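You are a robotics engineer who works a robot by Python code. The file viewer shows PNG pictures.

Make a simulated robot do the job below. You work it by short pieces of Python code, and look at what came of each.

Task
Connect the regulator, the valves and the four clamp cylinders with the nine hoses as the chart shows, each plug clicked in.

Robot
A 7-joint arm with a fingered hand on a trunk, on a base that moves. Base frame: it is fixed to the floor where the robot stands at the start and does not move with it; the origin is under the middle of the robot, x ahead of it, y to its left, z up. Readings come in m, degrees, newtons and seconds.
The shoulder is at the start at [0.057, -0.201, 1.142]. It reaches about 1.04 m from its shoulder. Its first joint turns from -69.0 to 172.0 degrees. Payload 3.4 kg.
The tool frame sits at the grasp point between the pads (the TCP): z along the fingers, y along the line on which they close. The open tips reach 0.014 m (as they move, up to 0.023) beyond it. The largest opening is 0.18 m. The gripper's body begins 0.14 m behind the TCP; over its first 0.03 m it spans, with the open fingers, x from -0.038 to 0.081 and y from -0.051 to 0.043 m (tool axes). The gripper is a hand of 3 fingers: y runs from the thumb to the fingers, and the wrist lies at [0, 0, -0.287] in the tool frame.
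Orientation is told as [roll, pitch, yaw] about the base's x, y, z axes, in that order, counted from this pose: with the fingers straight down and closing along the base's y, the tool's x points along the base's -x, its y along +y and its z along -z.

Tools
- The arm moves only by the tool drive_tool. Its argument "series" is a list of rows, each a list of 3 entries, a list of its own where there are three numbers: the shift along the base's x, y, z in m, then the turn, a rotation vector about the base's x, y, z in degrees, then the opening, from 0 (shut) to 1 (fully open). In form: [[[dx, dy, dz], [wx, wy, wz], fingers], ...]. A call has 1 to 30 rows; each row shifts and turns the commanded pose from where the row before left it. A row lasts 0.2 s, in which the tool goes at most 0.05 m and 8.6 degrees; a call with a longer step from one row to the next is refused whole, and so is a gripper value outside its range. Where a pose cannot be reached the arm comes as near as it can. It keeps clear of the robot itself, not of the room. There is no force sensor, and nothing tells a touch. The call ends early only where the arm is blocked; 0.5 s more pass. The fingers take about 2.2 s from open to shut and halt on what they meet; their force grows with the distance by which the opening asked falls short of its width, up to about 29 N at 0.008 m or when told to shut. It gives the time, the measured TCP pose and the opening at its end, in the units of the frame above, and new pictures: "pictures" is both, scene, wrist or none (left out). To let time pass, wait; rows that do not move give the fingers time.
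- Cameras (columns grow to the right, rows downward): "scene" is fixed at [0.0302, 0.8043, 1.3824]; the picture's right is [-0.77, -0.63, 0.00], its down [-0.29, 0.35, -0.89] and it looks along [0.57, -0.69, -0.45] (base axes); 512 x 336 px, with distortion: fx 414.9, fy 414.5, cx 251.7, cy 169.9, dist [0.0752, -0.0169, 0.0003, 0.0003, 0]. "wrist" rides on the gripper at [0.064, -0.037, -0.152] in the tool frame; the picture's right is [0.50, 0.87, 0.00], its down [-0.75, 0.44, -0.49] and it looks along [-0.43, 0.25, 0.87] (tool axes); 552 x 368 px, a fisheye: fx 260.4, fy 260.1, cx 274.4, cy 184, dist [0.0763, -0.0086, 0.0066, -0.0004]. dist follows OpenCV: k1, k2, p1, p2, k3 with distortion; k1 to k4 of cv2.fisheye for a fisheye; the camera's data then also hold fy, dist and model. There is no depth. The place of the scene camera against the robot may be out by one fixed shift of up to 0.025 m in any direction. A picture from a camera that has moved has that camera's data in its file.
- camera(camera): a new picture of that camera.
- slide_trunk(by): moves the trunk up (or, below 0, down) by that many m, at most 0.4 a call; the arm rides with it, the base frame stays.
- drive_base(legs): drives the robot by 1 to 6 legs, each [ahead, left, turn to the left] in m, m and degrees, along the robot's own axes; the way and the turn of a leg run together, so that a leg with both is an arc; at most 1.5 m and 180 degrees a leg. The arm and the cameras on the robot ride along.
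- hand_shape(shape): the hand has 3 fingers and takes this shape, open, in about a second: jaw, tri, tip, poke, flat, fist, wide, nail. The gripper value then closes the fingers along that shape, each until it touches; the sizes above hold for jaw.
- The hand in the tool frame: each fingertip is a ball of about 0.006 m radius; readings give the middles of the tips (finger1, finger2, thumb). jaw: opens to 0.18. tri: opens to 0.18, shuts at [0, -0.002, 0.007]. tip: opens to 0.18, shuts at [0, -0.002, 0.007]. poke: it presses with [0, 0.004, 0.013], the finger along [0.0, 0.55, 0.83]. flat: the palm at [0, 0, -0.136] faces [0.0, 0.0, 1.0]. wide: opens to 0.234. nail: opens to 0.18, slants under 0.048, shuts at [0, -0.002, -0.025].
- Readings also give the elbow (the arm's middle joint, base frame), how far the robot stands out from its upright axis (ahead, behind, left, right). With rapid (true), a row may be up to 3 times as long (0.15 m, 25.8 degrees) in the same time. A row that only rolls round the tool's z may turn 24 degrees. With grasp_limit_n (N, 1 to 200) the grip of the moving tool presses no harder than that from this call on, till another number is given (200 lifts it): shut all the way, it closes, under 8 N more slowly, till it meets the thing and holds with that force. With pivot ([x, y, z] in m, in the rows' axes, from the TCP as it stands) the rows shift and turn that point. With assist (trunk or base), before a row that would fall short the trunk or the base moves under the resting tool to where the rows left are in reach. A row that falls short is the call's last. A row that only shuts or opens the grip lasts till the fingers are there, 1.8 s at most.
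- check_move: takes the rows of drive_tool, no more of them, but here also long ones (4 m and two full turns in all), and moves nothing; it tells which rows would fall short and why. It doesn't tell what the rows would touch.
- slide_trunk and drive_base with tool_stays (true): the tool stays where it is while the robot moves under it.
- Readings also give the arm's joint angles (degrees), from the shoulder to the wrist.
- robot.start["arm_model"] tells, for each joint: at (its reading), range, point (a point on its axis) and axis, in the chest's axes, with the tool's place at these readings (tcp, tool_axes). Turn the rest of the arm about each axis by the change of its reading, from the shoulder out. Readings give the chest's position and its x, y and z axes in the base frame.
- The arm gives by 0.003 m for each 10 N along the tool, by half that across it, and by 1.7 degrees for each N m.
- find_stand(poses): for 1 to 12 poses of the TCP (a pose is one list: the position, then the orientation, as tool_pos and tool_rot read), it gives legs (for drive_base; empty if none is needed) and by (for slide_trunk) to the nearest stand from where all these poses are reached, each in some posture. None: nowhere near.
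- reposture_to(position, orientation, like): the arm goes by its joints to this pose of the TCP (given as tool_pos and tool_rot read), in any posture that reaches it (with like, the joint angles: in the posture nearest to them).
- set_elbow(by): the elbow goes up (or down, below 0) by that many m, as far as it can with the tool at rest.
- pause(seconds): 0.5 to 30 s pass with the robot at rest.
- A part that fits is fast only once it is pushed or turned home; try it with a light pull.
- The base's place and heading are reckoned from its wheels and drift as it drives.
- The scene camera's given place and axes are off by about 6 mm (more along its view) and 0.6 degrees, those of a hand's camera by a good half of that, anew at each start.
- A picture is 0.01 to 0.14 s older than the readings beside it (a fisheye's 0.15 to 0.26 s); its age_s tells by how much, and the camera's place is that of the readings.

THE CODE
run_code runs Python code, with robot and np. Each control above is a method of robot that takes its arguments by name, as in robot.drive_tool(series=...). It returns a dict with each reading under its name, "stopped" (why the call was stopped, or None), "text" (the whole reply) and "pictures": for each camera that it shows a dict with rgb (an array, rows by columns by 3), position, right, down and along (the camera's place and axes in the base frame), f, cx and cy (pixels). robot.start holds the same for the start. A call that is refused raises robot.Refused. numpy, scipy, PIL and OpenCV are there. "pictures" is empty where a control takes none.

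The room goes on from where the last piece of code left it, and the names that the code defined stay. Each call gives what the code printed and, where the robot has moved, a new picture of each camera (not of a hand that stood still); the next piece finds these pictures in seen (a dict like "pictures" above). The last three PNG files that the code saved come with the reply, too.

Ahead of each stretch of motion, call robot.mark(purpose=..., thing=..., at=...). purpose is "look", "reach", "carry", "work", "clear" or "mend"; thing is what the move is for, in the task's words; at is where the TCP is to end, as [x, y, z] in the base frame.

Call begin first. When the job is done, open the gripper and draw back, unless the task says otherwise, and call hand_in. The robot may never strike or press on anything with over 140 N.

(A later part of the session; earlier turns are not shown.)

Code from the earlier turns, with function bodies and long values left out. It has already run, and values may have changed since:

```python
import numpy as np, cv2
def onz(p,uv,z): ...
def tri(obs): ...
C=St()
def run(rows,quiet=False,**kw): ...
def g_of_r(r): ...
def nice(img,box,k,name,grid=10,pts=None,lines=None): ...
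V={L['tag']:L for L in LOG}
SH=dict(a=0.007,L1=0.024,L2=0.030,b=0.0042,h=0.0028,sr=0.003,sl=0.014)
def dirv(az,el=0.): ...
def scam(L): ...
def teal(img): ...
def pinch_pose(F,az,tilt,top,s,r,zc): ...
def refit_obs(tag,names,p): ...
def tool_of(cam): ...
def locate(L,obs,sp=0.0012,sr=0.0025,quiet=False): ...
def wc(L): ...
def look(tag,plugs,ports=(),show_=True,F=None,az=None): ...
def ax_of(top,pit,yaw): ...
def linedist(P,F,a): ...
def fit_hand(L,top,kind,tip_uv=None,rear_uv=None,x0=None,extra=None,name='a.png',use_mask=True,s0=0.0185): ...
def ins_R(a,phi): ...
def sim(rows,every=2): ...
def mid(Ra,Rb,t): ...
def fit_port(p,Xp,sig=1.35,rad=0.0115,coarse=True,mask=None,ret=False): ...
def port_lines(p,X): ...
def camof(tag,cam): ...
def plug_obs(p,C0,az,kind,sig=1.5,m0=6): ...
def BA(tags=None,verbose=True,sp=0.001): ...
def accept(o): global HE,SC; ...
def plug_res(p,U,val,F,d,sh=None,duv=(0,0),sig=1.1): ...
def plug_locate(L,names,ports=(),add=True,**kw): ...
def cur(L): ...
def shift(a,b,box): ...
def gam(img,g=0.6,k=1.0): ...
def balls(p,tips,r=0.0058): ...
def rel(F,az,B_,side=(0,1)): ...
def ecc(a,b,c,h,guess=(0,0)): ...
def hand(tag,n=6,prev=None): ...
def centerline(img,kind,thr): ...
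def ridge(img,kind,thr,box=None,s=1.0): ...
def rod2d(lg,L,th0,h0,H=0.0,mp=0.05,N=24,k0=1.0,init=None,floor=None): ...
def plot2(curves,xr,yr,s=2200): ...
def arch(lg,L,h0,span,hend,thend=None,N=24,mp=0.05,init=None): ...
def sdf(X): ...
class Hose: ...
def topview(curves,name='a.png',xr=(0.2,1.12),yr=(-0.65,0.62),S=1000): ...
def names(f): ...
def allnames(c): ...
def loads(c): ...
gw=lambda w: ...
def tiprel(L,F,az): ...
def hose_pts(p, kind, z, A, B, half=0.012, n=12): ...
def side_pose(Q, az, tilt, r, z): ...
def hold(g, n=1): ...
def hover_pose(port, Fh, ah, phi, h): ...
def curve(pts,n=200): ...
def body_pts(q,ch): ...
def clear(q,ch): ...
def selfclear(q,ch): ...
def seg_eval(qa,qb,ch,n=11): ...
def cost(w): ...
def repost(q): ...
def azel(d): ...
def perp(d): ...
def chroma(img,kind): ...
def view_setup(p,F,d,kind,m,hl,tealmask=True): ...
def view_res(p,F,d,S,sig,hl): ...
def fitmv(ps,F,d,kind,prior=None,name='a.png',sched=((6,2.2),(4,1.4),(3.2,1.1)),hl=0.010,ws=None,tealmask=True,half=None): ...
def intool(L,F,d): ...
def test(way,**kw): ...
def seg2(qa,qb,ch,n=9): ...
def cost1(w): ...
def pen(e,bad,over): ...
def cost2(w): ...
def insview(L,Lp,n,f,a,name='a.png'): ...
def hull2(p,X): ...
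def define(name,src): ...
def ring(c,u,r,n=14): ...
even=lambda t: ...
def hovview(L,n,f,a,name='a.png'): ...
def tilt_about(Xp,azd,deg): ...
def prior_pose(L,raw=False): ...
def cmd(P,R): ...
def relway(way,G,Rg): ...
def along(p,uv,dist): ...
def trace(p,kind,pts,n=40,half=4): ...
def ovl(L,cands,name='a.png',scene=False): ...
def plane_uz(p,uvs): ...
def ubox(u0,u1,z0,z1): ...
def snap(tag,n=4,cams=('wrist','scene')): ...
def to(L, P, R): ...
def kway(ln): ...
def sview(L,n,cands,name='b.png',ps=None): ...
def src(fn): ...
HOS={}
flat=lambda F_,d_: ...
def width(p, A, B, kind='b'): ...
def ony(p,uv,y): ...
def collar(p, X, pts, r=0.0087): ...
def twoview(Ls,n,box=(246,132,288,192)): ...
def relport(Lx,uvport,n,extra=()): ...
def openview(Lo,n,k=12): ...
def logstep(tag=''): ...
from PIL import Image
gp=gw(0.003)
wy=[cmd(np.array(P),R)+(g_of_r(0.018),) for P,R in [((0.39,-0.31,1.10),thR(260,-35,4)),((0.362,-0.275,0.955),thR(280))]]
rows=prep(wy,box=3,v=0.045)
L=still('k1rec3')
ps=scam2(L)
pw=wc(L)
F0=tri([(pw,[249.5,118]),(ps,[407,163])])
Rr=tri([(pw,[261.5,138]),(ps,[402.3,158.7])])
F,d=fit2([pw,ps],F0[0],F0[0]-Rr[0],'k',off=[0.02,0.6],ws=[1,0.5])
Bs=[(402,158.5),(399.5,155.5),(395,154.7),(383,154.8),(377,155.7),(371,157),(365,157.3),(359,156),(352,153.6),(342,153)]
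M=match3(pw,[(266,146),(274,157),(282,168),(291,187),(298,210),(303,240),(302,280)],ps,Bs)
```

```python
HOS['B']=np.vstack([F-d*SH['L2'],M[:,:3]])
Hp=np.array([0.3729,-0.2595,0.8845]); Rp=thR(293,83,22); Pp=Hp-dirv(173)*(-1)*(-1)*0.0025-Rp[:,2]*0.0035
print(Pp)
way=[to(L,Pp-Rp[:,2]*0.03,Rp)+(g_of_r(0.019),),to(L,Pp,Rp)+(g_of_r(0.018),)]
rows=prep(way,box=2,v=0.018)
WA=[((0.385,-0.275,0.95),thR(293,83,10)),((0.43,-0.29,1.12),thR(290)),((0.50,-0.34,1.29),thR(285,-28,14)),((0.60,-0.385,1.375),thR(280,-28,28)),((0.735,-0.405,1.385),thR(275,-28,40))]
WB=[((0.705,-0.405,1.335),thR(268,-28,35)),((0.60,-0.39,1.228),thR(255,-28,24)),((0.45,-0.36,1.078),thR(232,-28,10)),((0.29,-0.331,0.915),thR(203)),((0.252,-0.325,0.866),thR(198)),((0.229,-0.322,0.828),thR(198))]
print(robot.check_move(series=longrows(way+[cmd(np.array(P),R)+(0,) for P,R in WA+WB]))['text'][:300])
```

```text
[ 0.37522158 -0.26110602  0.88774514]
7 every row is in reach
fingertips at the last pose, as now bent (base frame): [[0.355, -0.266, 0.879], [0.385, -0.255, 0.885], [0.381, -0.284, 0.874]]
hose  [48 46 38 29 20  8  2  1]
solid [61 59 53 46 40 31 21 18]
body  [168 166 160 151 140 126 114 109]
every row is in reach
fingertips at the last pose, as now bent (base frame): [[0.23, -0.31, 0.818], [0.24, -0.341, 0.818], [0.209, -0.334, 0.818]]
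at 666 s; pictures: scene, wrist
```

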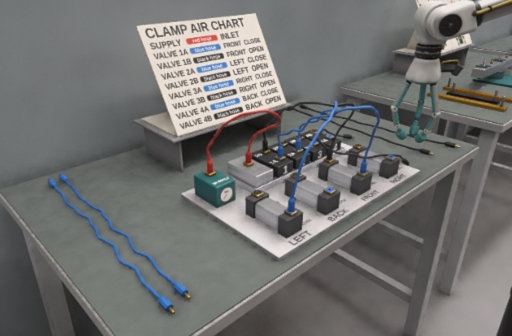

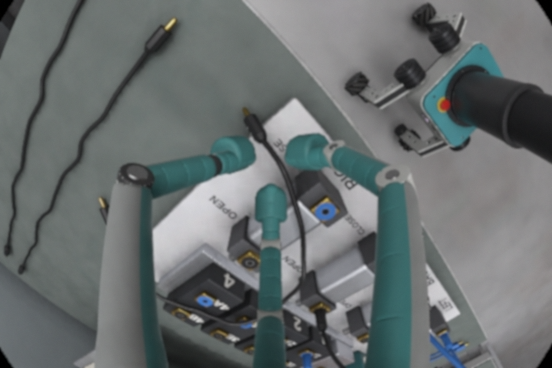

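```python
robot.mark(purpose='mend',thing='dropped black hose',at=way[-1][0].round(3).tolist())
run(rows+hold(g_of_r(0.018),1))
L1=snap('pin0',n=2,cams=('wrist',))
run(hold(gp,4),grasp_limit_n=5); print(spiral(),((C.p-C.cp)*1e3).round(1))
L2=snap('pin1',n=2,cams=('wrist',))
Image.fromarray(np.hstack([nice(gam(wc(x)['rgb'],0.7,1.2),(215,100,325,225),7,None,10) for x in (L1,L2)])).save('b.png')
```

```text
t 667.5 stopped None pos [0.3733, -0.2708, 0.8854] rot [19.3, -11.0, 21.2] w 0.0242 | err mm [-1.9 -0.5 -2.3] deg [-0.03  0.07 -0.04]
   q [32.1, 83.2, -61.0, 102.3, 100.6, -55.2, -105.0] elbow [0.0413, -0.3866, 1.3448] tip r [19.1 17.8 18.2] z [6.9 7.2 7. ]
t 669.5 stopped None pos [0.3732, -0.271, 0.8855] rot [19.2, -11.0, 21.2] w 0.0 | err mm [-2.  -0.7 -2.2] deg [-0.13  0.03 -0.06]
   q [32.1, 83.2, -61.1, 102.3, 100.5, -55.2, -104.9] elbow [0.0413, -0.3866, 1.3448] tip r [12.9  6.3  5.2] z [8.8 7.7 7.7]
tips r [12.9  6.3  5.2] az off [ 4.  3. 11.] [-2.  -0.7 -2.2]
at 670 s; pictures: scene, wrist, b.png
```

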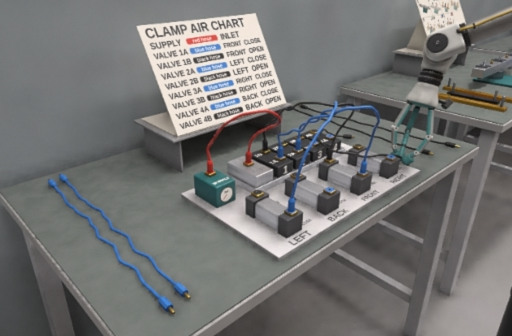

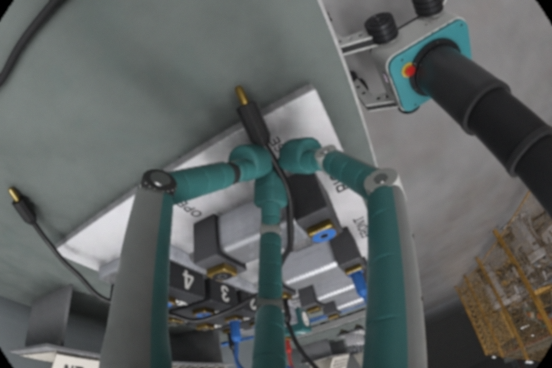

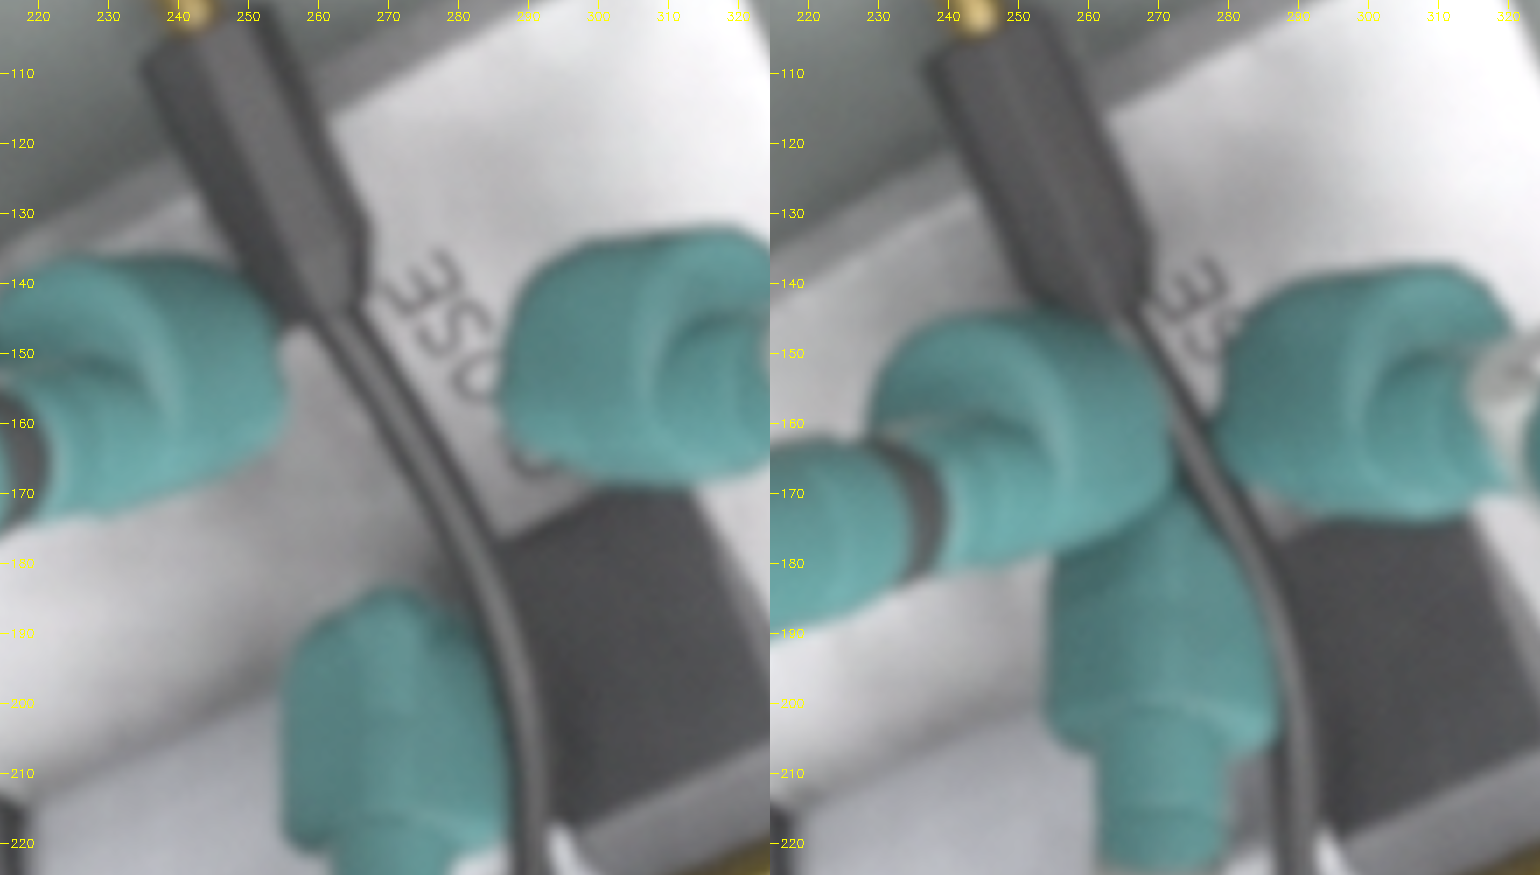

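```python
HOS.pop('B',None)
wayA=[cmd(np.array(P),R)+(gp,) for P,R in WA]
rows=plan2(wayA[:2],box=3,v=0.04,w=8.4)
robot.mark(purpose='mend',thing='dropped black hose',at=wayA[-1][0].round(3).tolist())
run(rows); print(spiral())
T=C.tips; gap=min(np.linalg.norm(T[0]-T[1]),np.linalg.norm(T[0]-T[2])); print('gap',gap)
L3=snap('lift',n=1)
Image.fromarray(nice(gam(wc(L3)['rgb'],0.7,1.2),(215,80,345,225),7,None,10)).save('b.png')
```

```text
t 671.8 stopped None pos [0.4284, -0.2973, 1.1171] rot [0.0, 0.3, 20.1] w 0.0 | err mm [-1.1 -1.9 -1.7] deg [-0.1   0.28  0.01]
   q [53.8, 80.4, -48.5, 114.1, 86.7, -97.7, -78.8] elbow [0.0747, -0.383, 1.3638] tip r [12.   6.3  5.2] z [7.8 7.7 7.7]
tips r [12.   6.3  5.2] az off [ 4.  3. 11.]
gap 0.014780392416982712
at 672 s; pictures: scene, wrist, b.png
```

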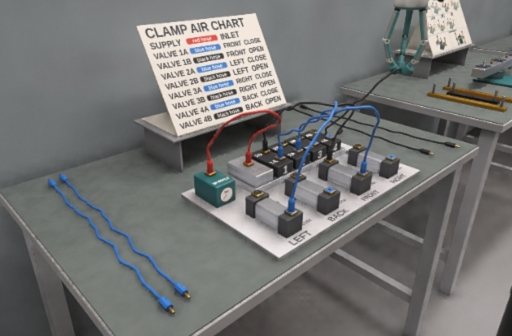

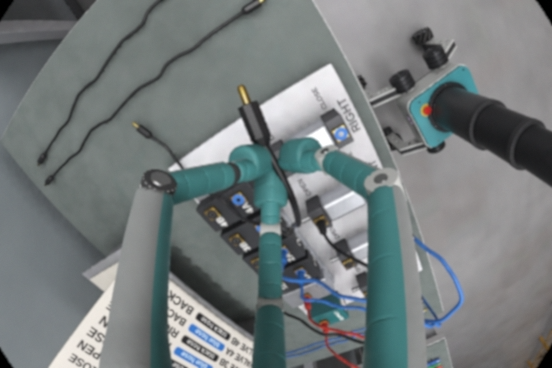

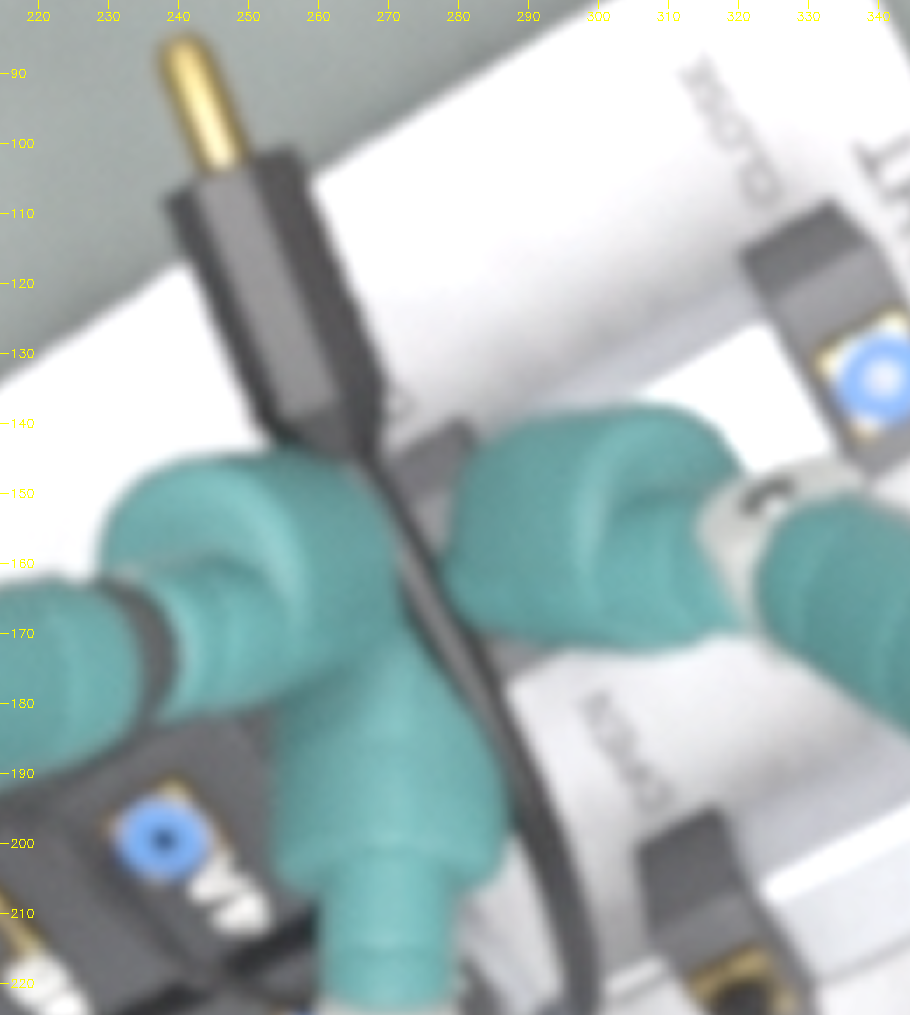

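```python
rows=plan2(wayA[2:],box=5,v=0.042,w=8.4); run(rows); print(spiral())
T=C.tips; gap=min(np.linalg.norm(T[0]-T[1]),np.linalg.norm(T[0]-T[2])); print('gap',gap)
assert gap>0.0125
wy=[cmd(np.array(P),R)+(gp,) for P,R in WB]
rows=plan2(wy,box=3,v=0.04,w=8.4)
robot.mark(purpose='mend',thing='dropped black hose',at=wy[-1][0].round(3).tolist())
run(rows); print(spiral())
L3=snap('laid',n=2)
Image.fromarray(cv2.resize(np.clip(wc(L3)['rgb'],0,255).astype(np.uint8),None,fx=3,fy=3,interpolation=cv2.INTER_CUBIC)).save('w.png')
Image.fromarray(nice(gam(scam(L3)['rgb'],0.8,1.1),(280,60,512,240),6,None,20)).save('s.png')
```

```text
t 676.3 stopped None pos [0.7327, -0.4087, 1.3824] rot [-24.8, -32.5, 12.3] w 0.0 | err mm [-1.9  1.3 -1.4] deg [-0.22  0.08 -0.2 ]
   q [86.9, 49.1, -51.0, 67.5, 46.9, -89.8, -90.1] elbow [0.2625, -0.2826, 1.4019] tip r [13.   6.3  5.2] z [7.8 7.7 7.7]
tips r [13.   6.3  5.2] az off [ 4.  3. 11.]
gap 0.015743570116082312
t 681.6 stopped None pos [0.2258, -0.3293, 0.8265] rot [-0.2, 0.2, -72.3] w 0.0 | err mm [-2.7 -1.6 -0.3] deg [ 0.13  0.25 -0.39]
   q [16.0, 94.4, -72.2, 119.8, 57.8, -41.3, 23.5] elbow [0.0005, -0.3963, 1.3996] tip r [12.8  6.3  5.2] z [7.9 7.7 7.7]
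tips r [12.8  6.3  5.2] az off [-5.  3. 11.]
at 682 s; pictures: scene, wrist, w.png, s.png
```

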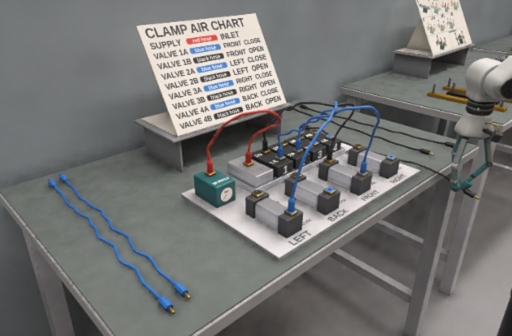

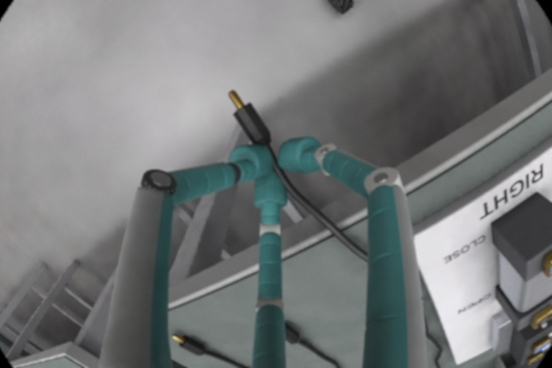

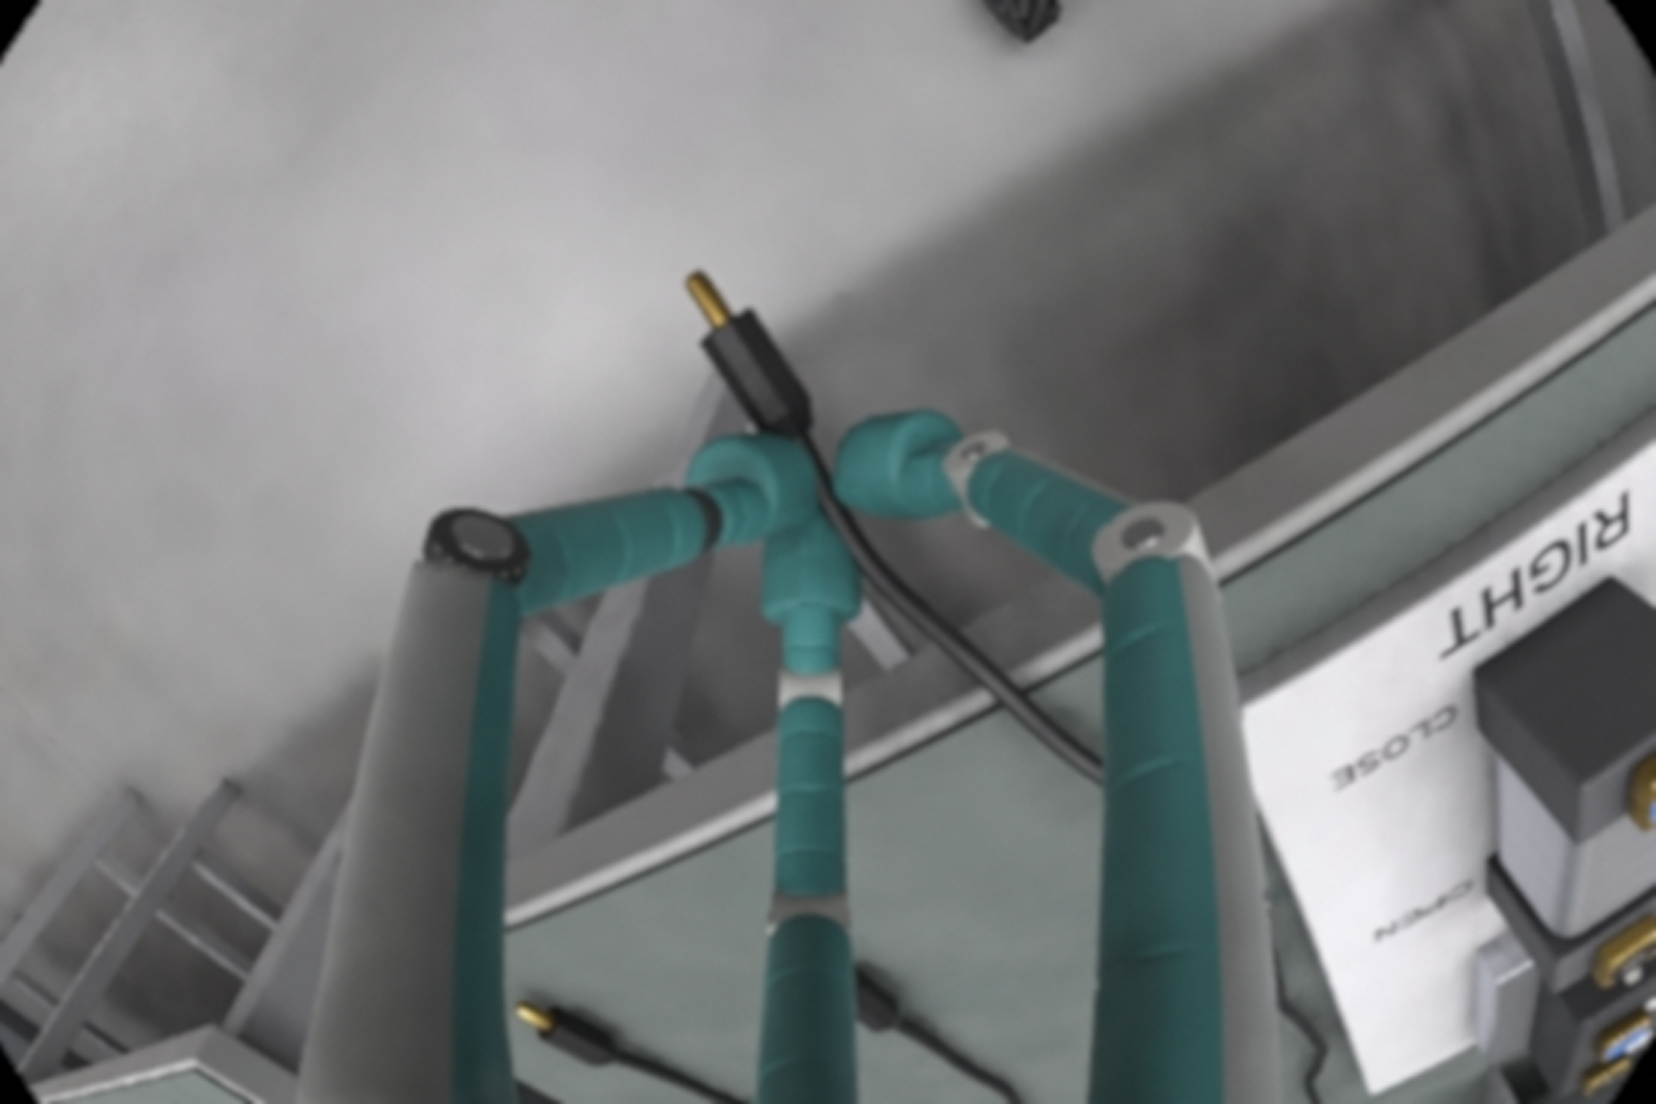

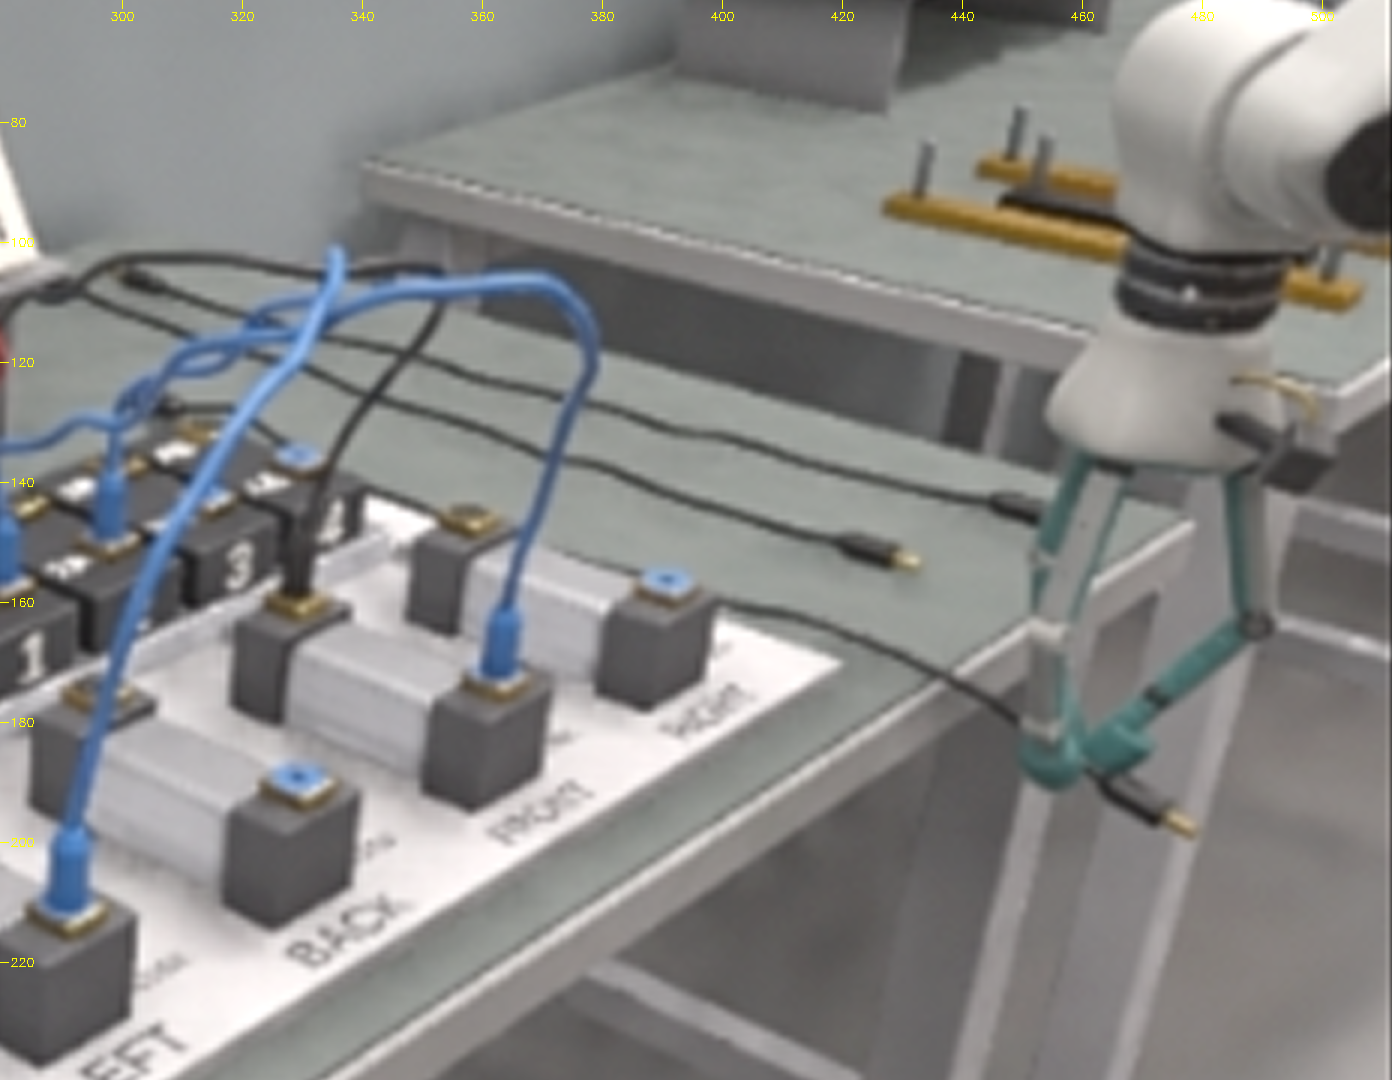

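```python
run(hold(g_of_r(0.024),3),grasp_limit_n=14)
L=settle('k1h'); pw=wc(L); ps=scam2(L)
Image.fromarray(nice(gam(pw['rgb'],0.7,1.2),(200,60,400,260),6,None,10)).save('w.png')
Image.fromarray(nice(gam(ps['rgb'],0.7,1.2),(400,140,512,250),10,None,10)).save('s.png')
```

```text
t 683.7 stopped None pos [0.2262, -0.3307, 0.8253] rot [-0.2, 0.2, -72.2] w 0.0361 | err mm [-2.3 -3.  -1.5] deg [ 0.13  0.25 -0.29]
   q [16.0, 94.3, -72.1, 119.6, 58.0, -41.4, 23.2] elbow [0.0005, -0.3963, 1.3996] tip r [25.4 23.9 25.5] z [8.  6.9 7. ]
settle 1 0.02
cap shift [-1.64 -0.76] rms 0.26
at 686 s; pictures: scene, wrist, w.png, s.png
```

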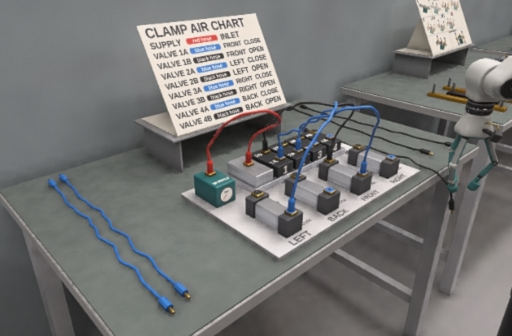

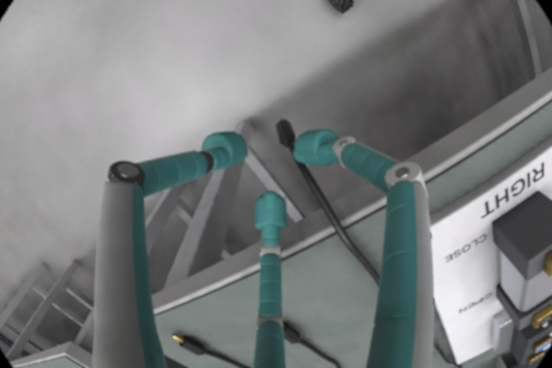

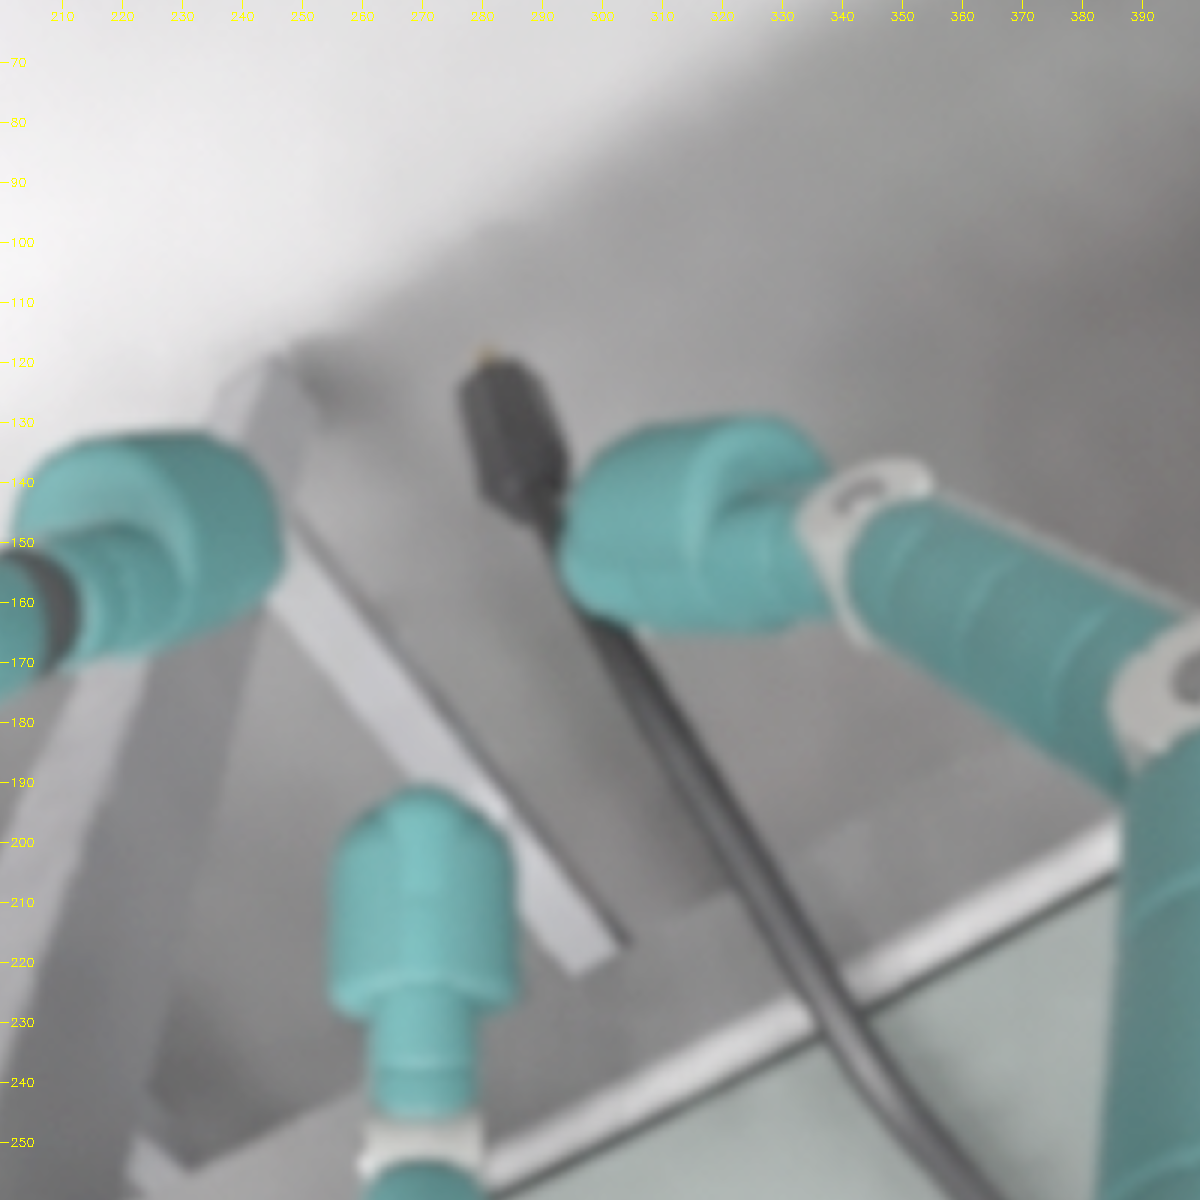

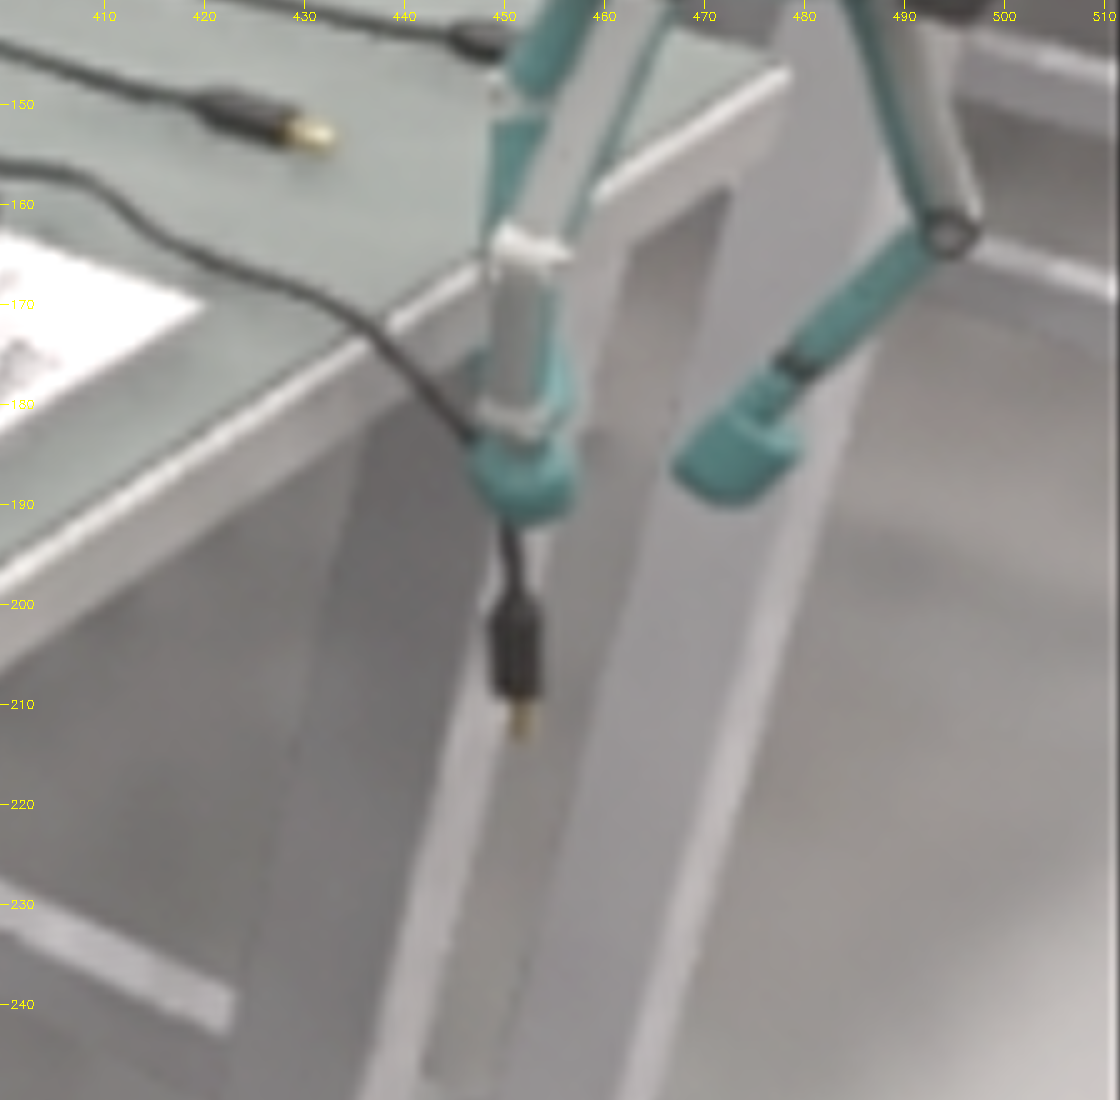

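```python
F0=tri([(pw,[282.5,125]),(ps,[451.5,209.5])]); Rr=tri([(pw,[289,142]),(ps,[451,199])]); print(F0,Rr)
F,d=fit2([pw,ps],F0[0],F0[0]-Rr[0],'k',off=[0.02,0.6],ws=[1,0.5])
def stretch(im,box,k,lo=None,hi=None):
    c=im[box[1]:box[3],box[0]:box[2]].astype(np.float32).mean(2); lo=np.percentile(c,1) if lo is None else lo; hi=lo+45 if hi is None else hi
    g=np.clip((im.astype(np.float32).mean(2)-lo)/(hi-lo),0,1)*255
    return nice(np.repeat(g[...,None],3,2).astype(np.uint8),box,k,None,10)
Lh=snap('k1hh',n=10,cams=('wrist',))
ims=[stretch(wc(V['pin0'])['rgb'],(228,92,278,152),9,hi=110),stretch(wc(V['laid'])['rgb'],(226,88,276,148),9,hi=90),stretch(wc(V['reach'])['rgb'],(245,135,295,195),9),stretch(wc(Lh)['rgb'],(260,100,310,160),9)]
Image.fromarray(np.hstack(ims)).save('b.png')
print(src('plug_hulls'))
```

```text
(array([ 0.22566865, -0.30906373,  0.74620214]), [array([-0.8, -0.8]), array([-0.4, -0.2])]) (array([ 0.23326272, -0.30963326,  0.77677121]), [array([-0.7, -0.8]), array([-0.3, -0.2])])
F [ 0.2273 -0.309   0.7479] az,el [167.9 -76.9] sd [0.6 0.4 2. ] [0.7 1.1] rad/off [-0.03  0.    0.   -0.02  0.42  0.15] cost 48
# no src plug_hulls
at 686 s; pictures: a.png, b.png
```

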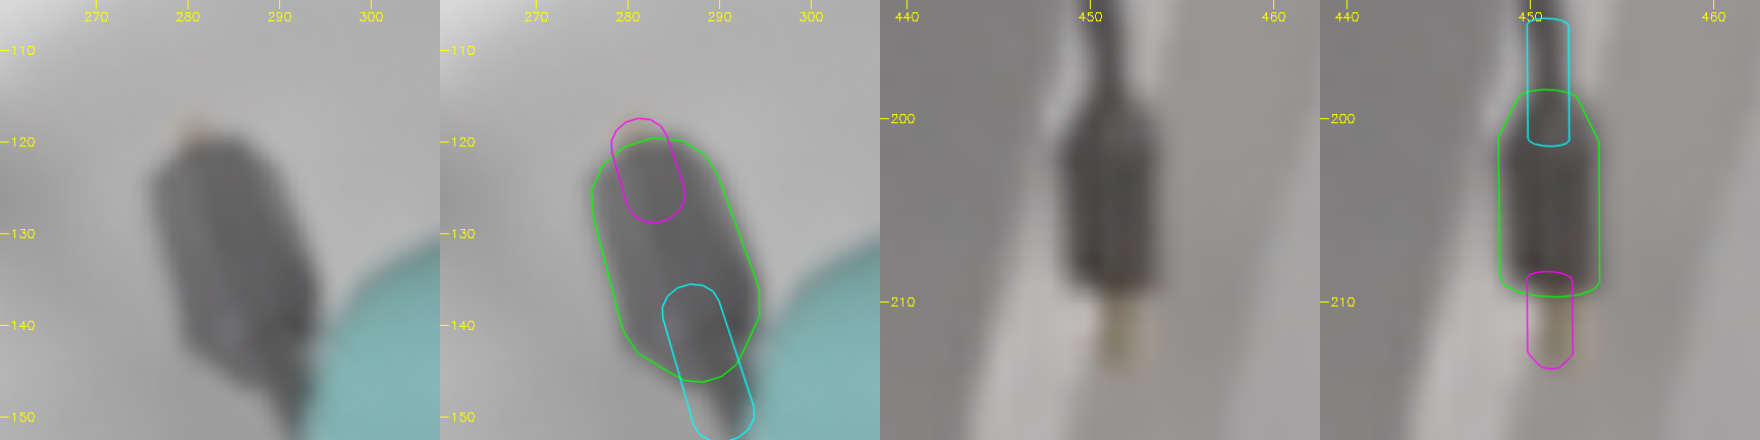

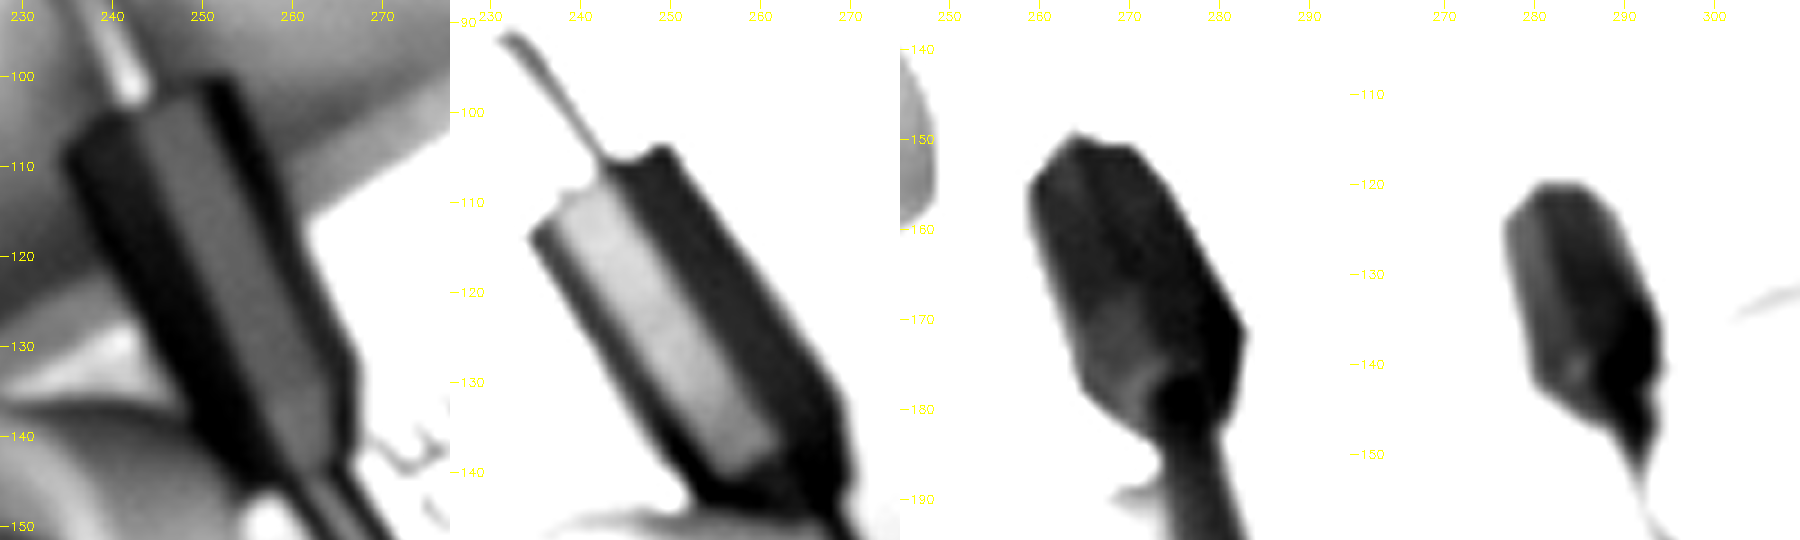

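```python
Bs=[(451,199),(450.5,193),(448.5,187),(446,183),(442,178),(437,172.5),(430,169),(422,166.3),(415,163)]
M=match3(pw,[(291,148),(302,166),(312,184),(324,205),(336,225),(347,243)],ps,Bs); print(M.round(4))
HOS['B']=np.vstack([F-d*0.03,M[:,:3]])
Rg=frame_top(dirv(170,-89),dirv(170)); Pg=encl_pose(F,d,Rg,0.0145); print(Pg, np.degrees(np.arccos(Rg[:,2]@d)))
via=[(np.array([0.222,-0.315,0.812]),frame_top(dirv(170,-89),dirv(180)))]
way=[to(L,P,R)+(g_of_r(0.024),) for P,R in via]+[to(L,Pg-Rg[:,2]*0.028,Rg)+(g_of_r(0.023),),to(L,Pg,Rg)+(g_of_r(0.021),)]
rows=prep(way,box=2,v=0.024)
```

```text
[[ 0.2357 -0.3097  0.7876  0.0405]
 [ 0.2448 -0.3085  0.8088  0.0257]
 [ 0.2556 -0.3096  0.8202  0.0378]
 [ 0.2689 -0.3111  0.831   0.0538]
 [ 0.2822 -0.3123  0.8402  0.0528]
 [ 0.2993 -0.3151  0.843   0.0527]]
[ 0.23067562 -0.3097177   0.76849078] 12.15069874975814
7 every row is in reach
fingertips at the last pose, as now bent (base frame): [[0.246, -0.296, 0.76], [0.238, -0.338, 0.76], [0.206, -0.311, 0.761]]
hose  [ 9  8  7  7  7 10 11 13]
solid [ 0  1  6 11 13  9  6  6]
body  [102 101  97  91  81  65  51  47]
at 686 s; pictures: scene, wrist
```

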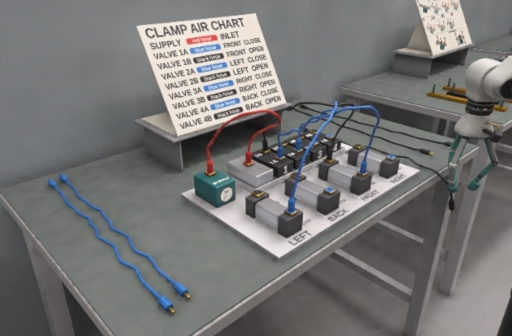

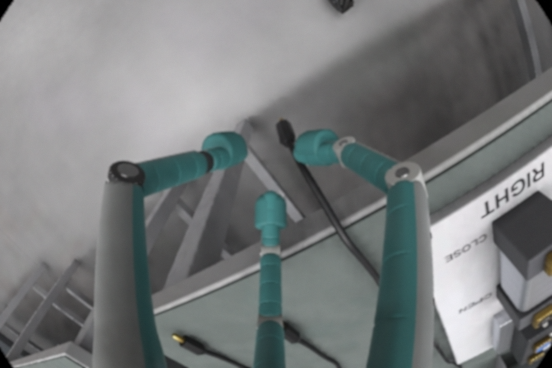

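```python
robot.mark(purpose='reach',thing='black hose plug for VALVE 2B',at=way[-1][0].round(3).tolist())
run(rows+hold(g_of_r(0.021),1)); L2=still('reach'); pw=wc(L2); ps2=scam2(L2)
F2,d2=fit2([pw,ps2],F,d,'k',off=[0.02,0.6],ws=[1,0.5],sched=((6,2.2),(4,1.4),(2.8,0.95)),prior=lambda F_,d_:(F_-F)/0.003); intool(L2,F2,d2)
Lh=snap('k1hh',n=10,cams=('wrist',)); Image.fromarray(np.hstack([stretch(wc(Lh)['rgb'],(245,135,295,195),12),nice(gam(wc(Lh)['rgb'],0.6,1.2),(245,135,295,195),12,None,10)])).save('b.png')
```

```text
t 688.3 stopped None pos [0.2306, -0.3124, 0.7689] rot [-1.1, 0.2, -99.5] w 0.0298 | err mm [-1.4  1.6  0.2] deg [0.46 0.3  0.08]
   q [14.7, 85.7, -73.0, 112.8, 53.9, -41.7, 52.2] elbow [0.0123, -0.392, 1.3421] tip r [21.2 22.2 21.9] z [7.6 7.3 7.5]
cap shift [-1.61 -0.58] rms 0.22
F [ 0.2275 -0.3093  0.748 ] az,el [168.4 -75.3] sd [0.2 0.7 1.5] [0.7 0.6] rad/off [ 0.01  0.    0.   -0.02  0.44  0.09] cost 90
in tool: s 14.3 off [-2.   0.1] alpha 13.7 dir -89
at 688 s; pictures: scene, wrist, a.png, b.png
```

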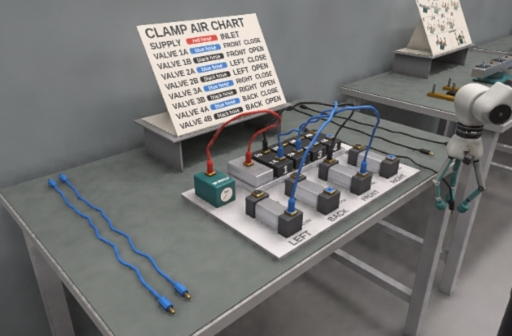

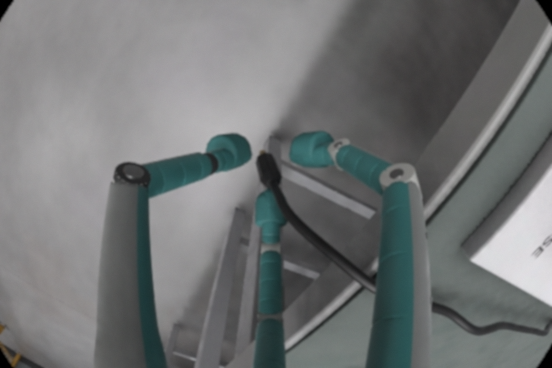

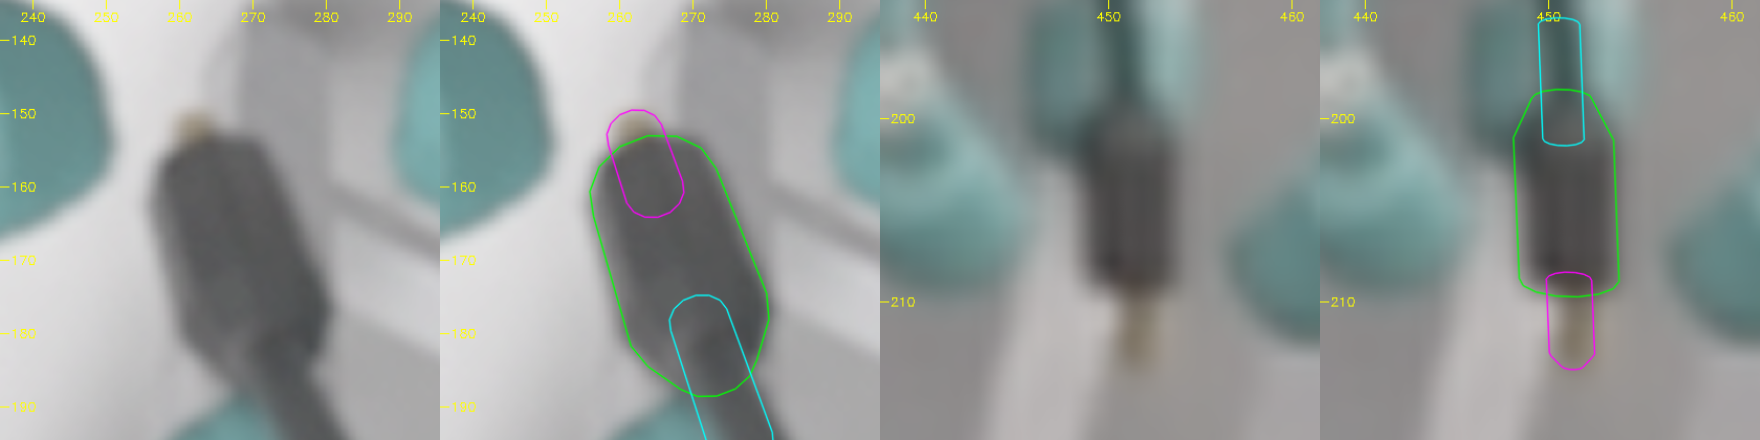

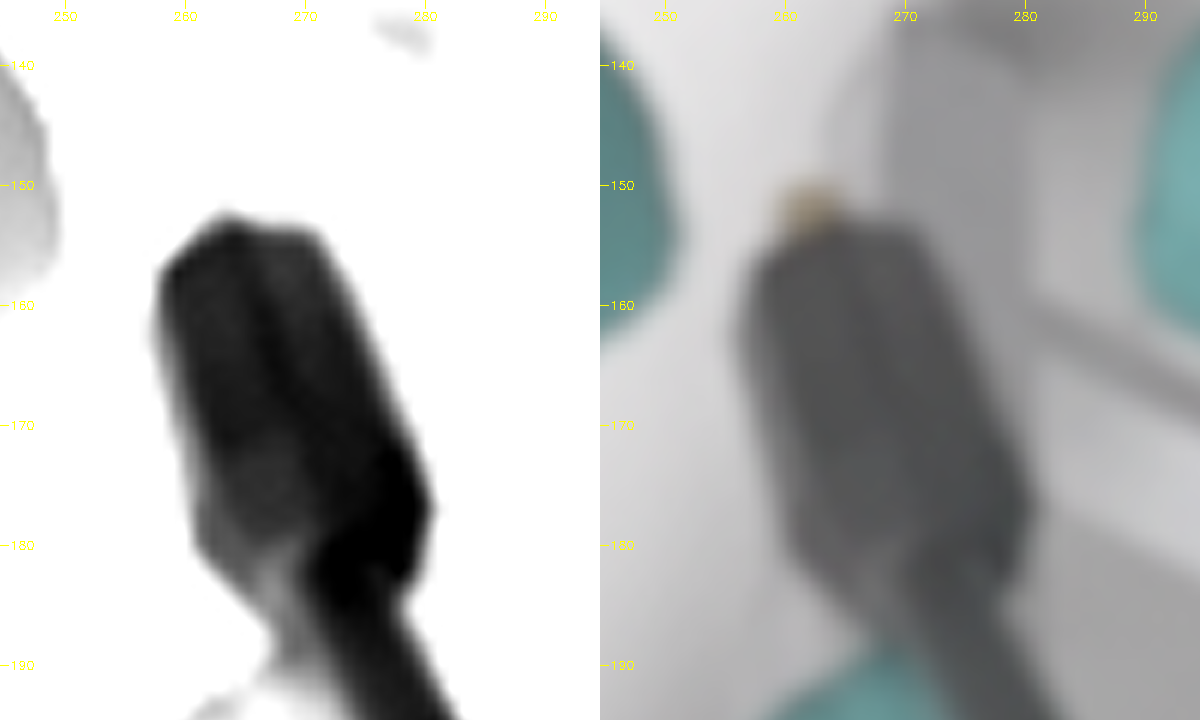

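```python
L3=light(pit=14)
```

```text
t 690.0 stopped None pos [0.2307, -0.3126, 0.7689] rot [-1.0, 0.2, -99.4] w 0.0115 | err mm [-1.3  1.4  0.2] deg [0.44 0.2  0.18]
   q [14.7, 85.7, -73.0, 112.8, 53.9, -41.7, 52.2] elbow [0.0123, -0.392, 1.3421] tip r [12.1 11.3 12.1] z [7.2 6.8 6.6]
tips r [12.1 11.3 12.1] az off [ 0. -3.  3.]
at 690 s; pictures: scene, wrist, a.png
```

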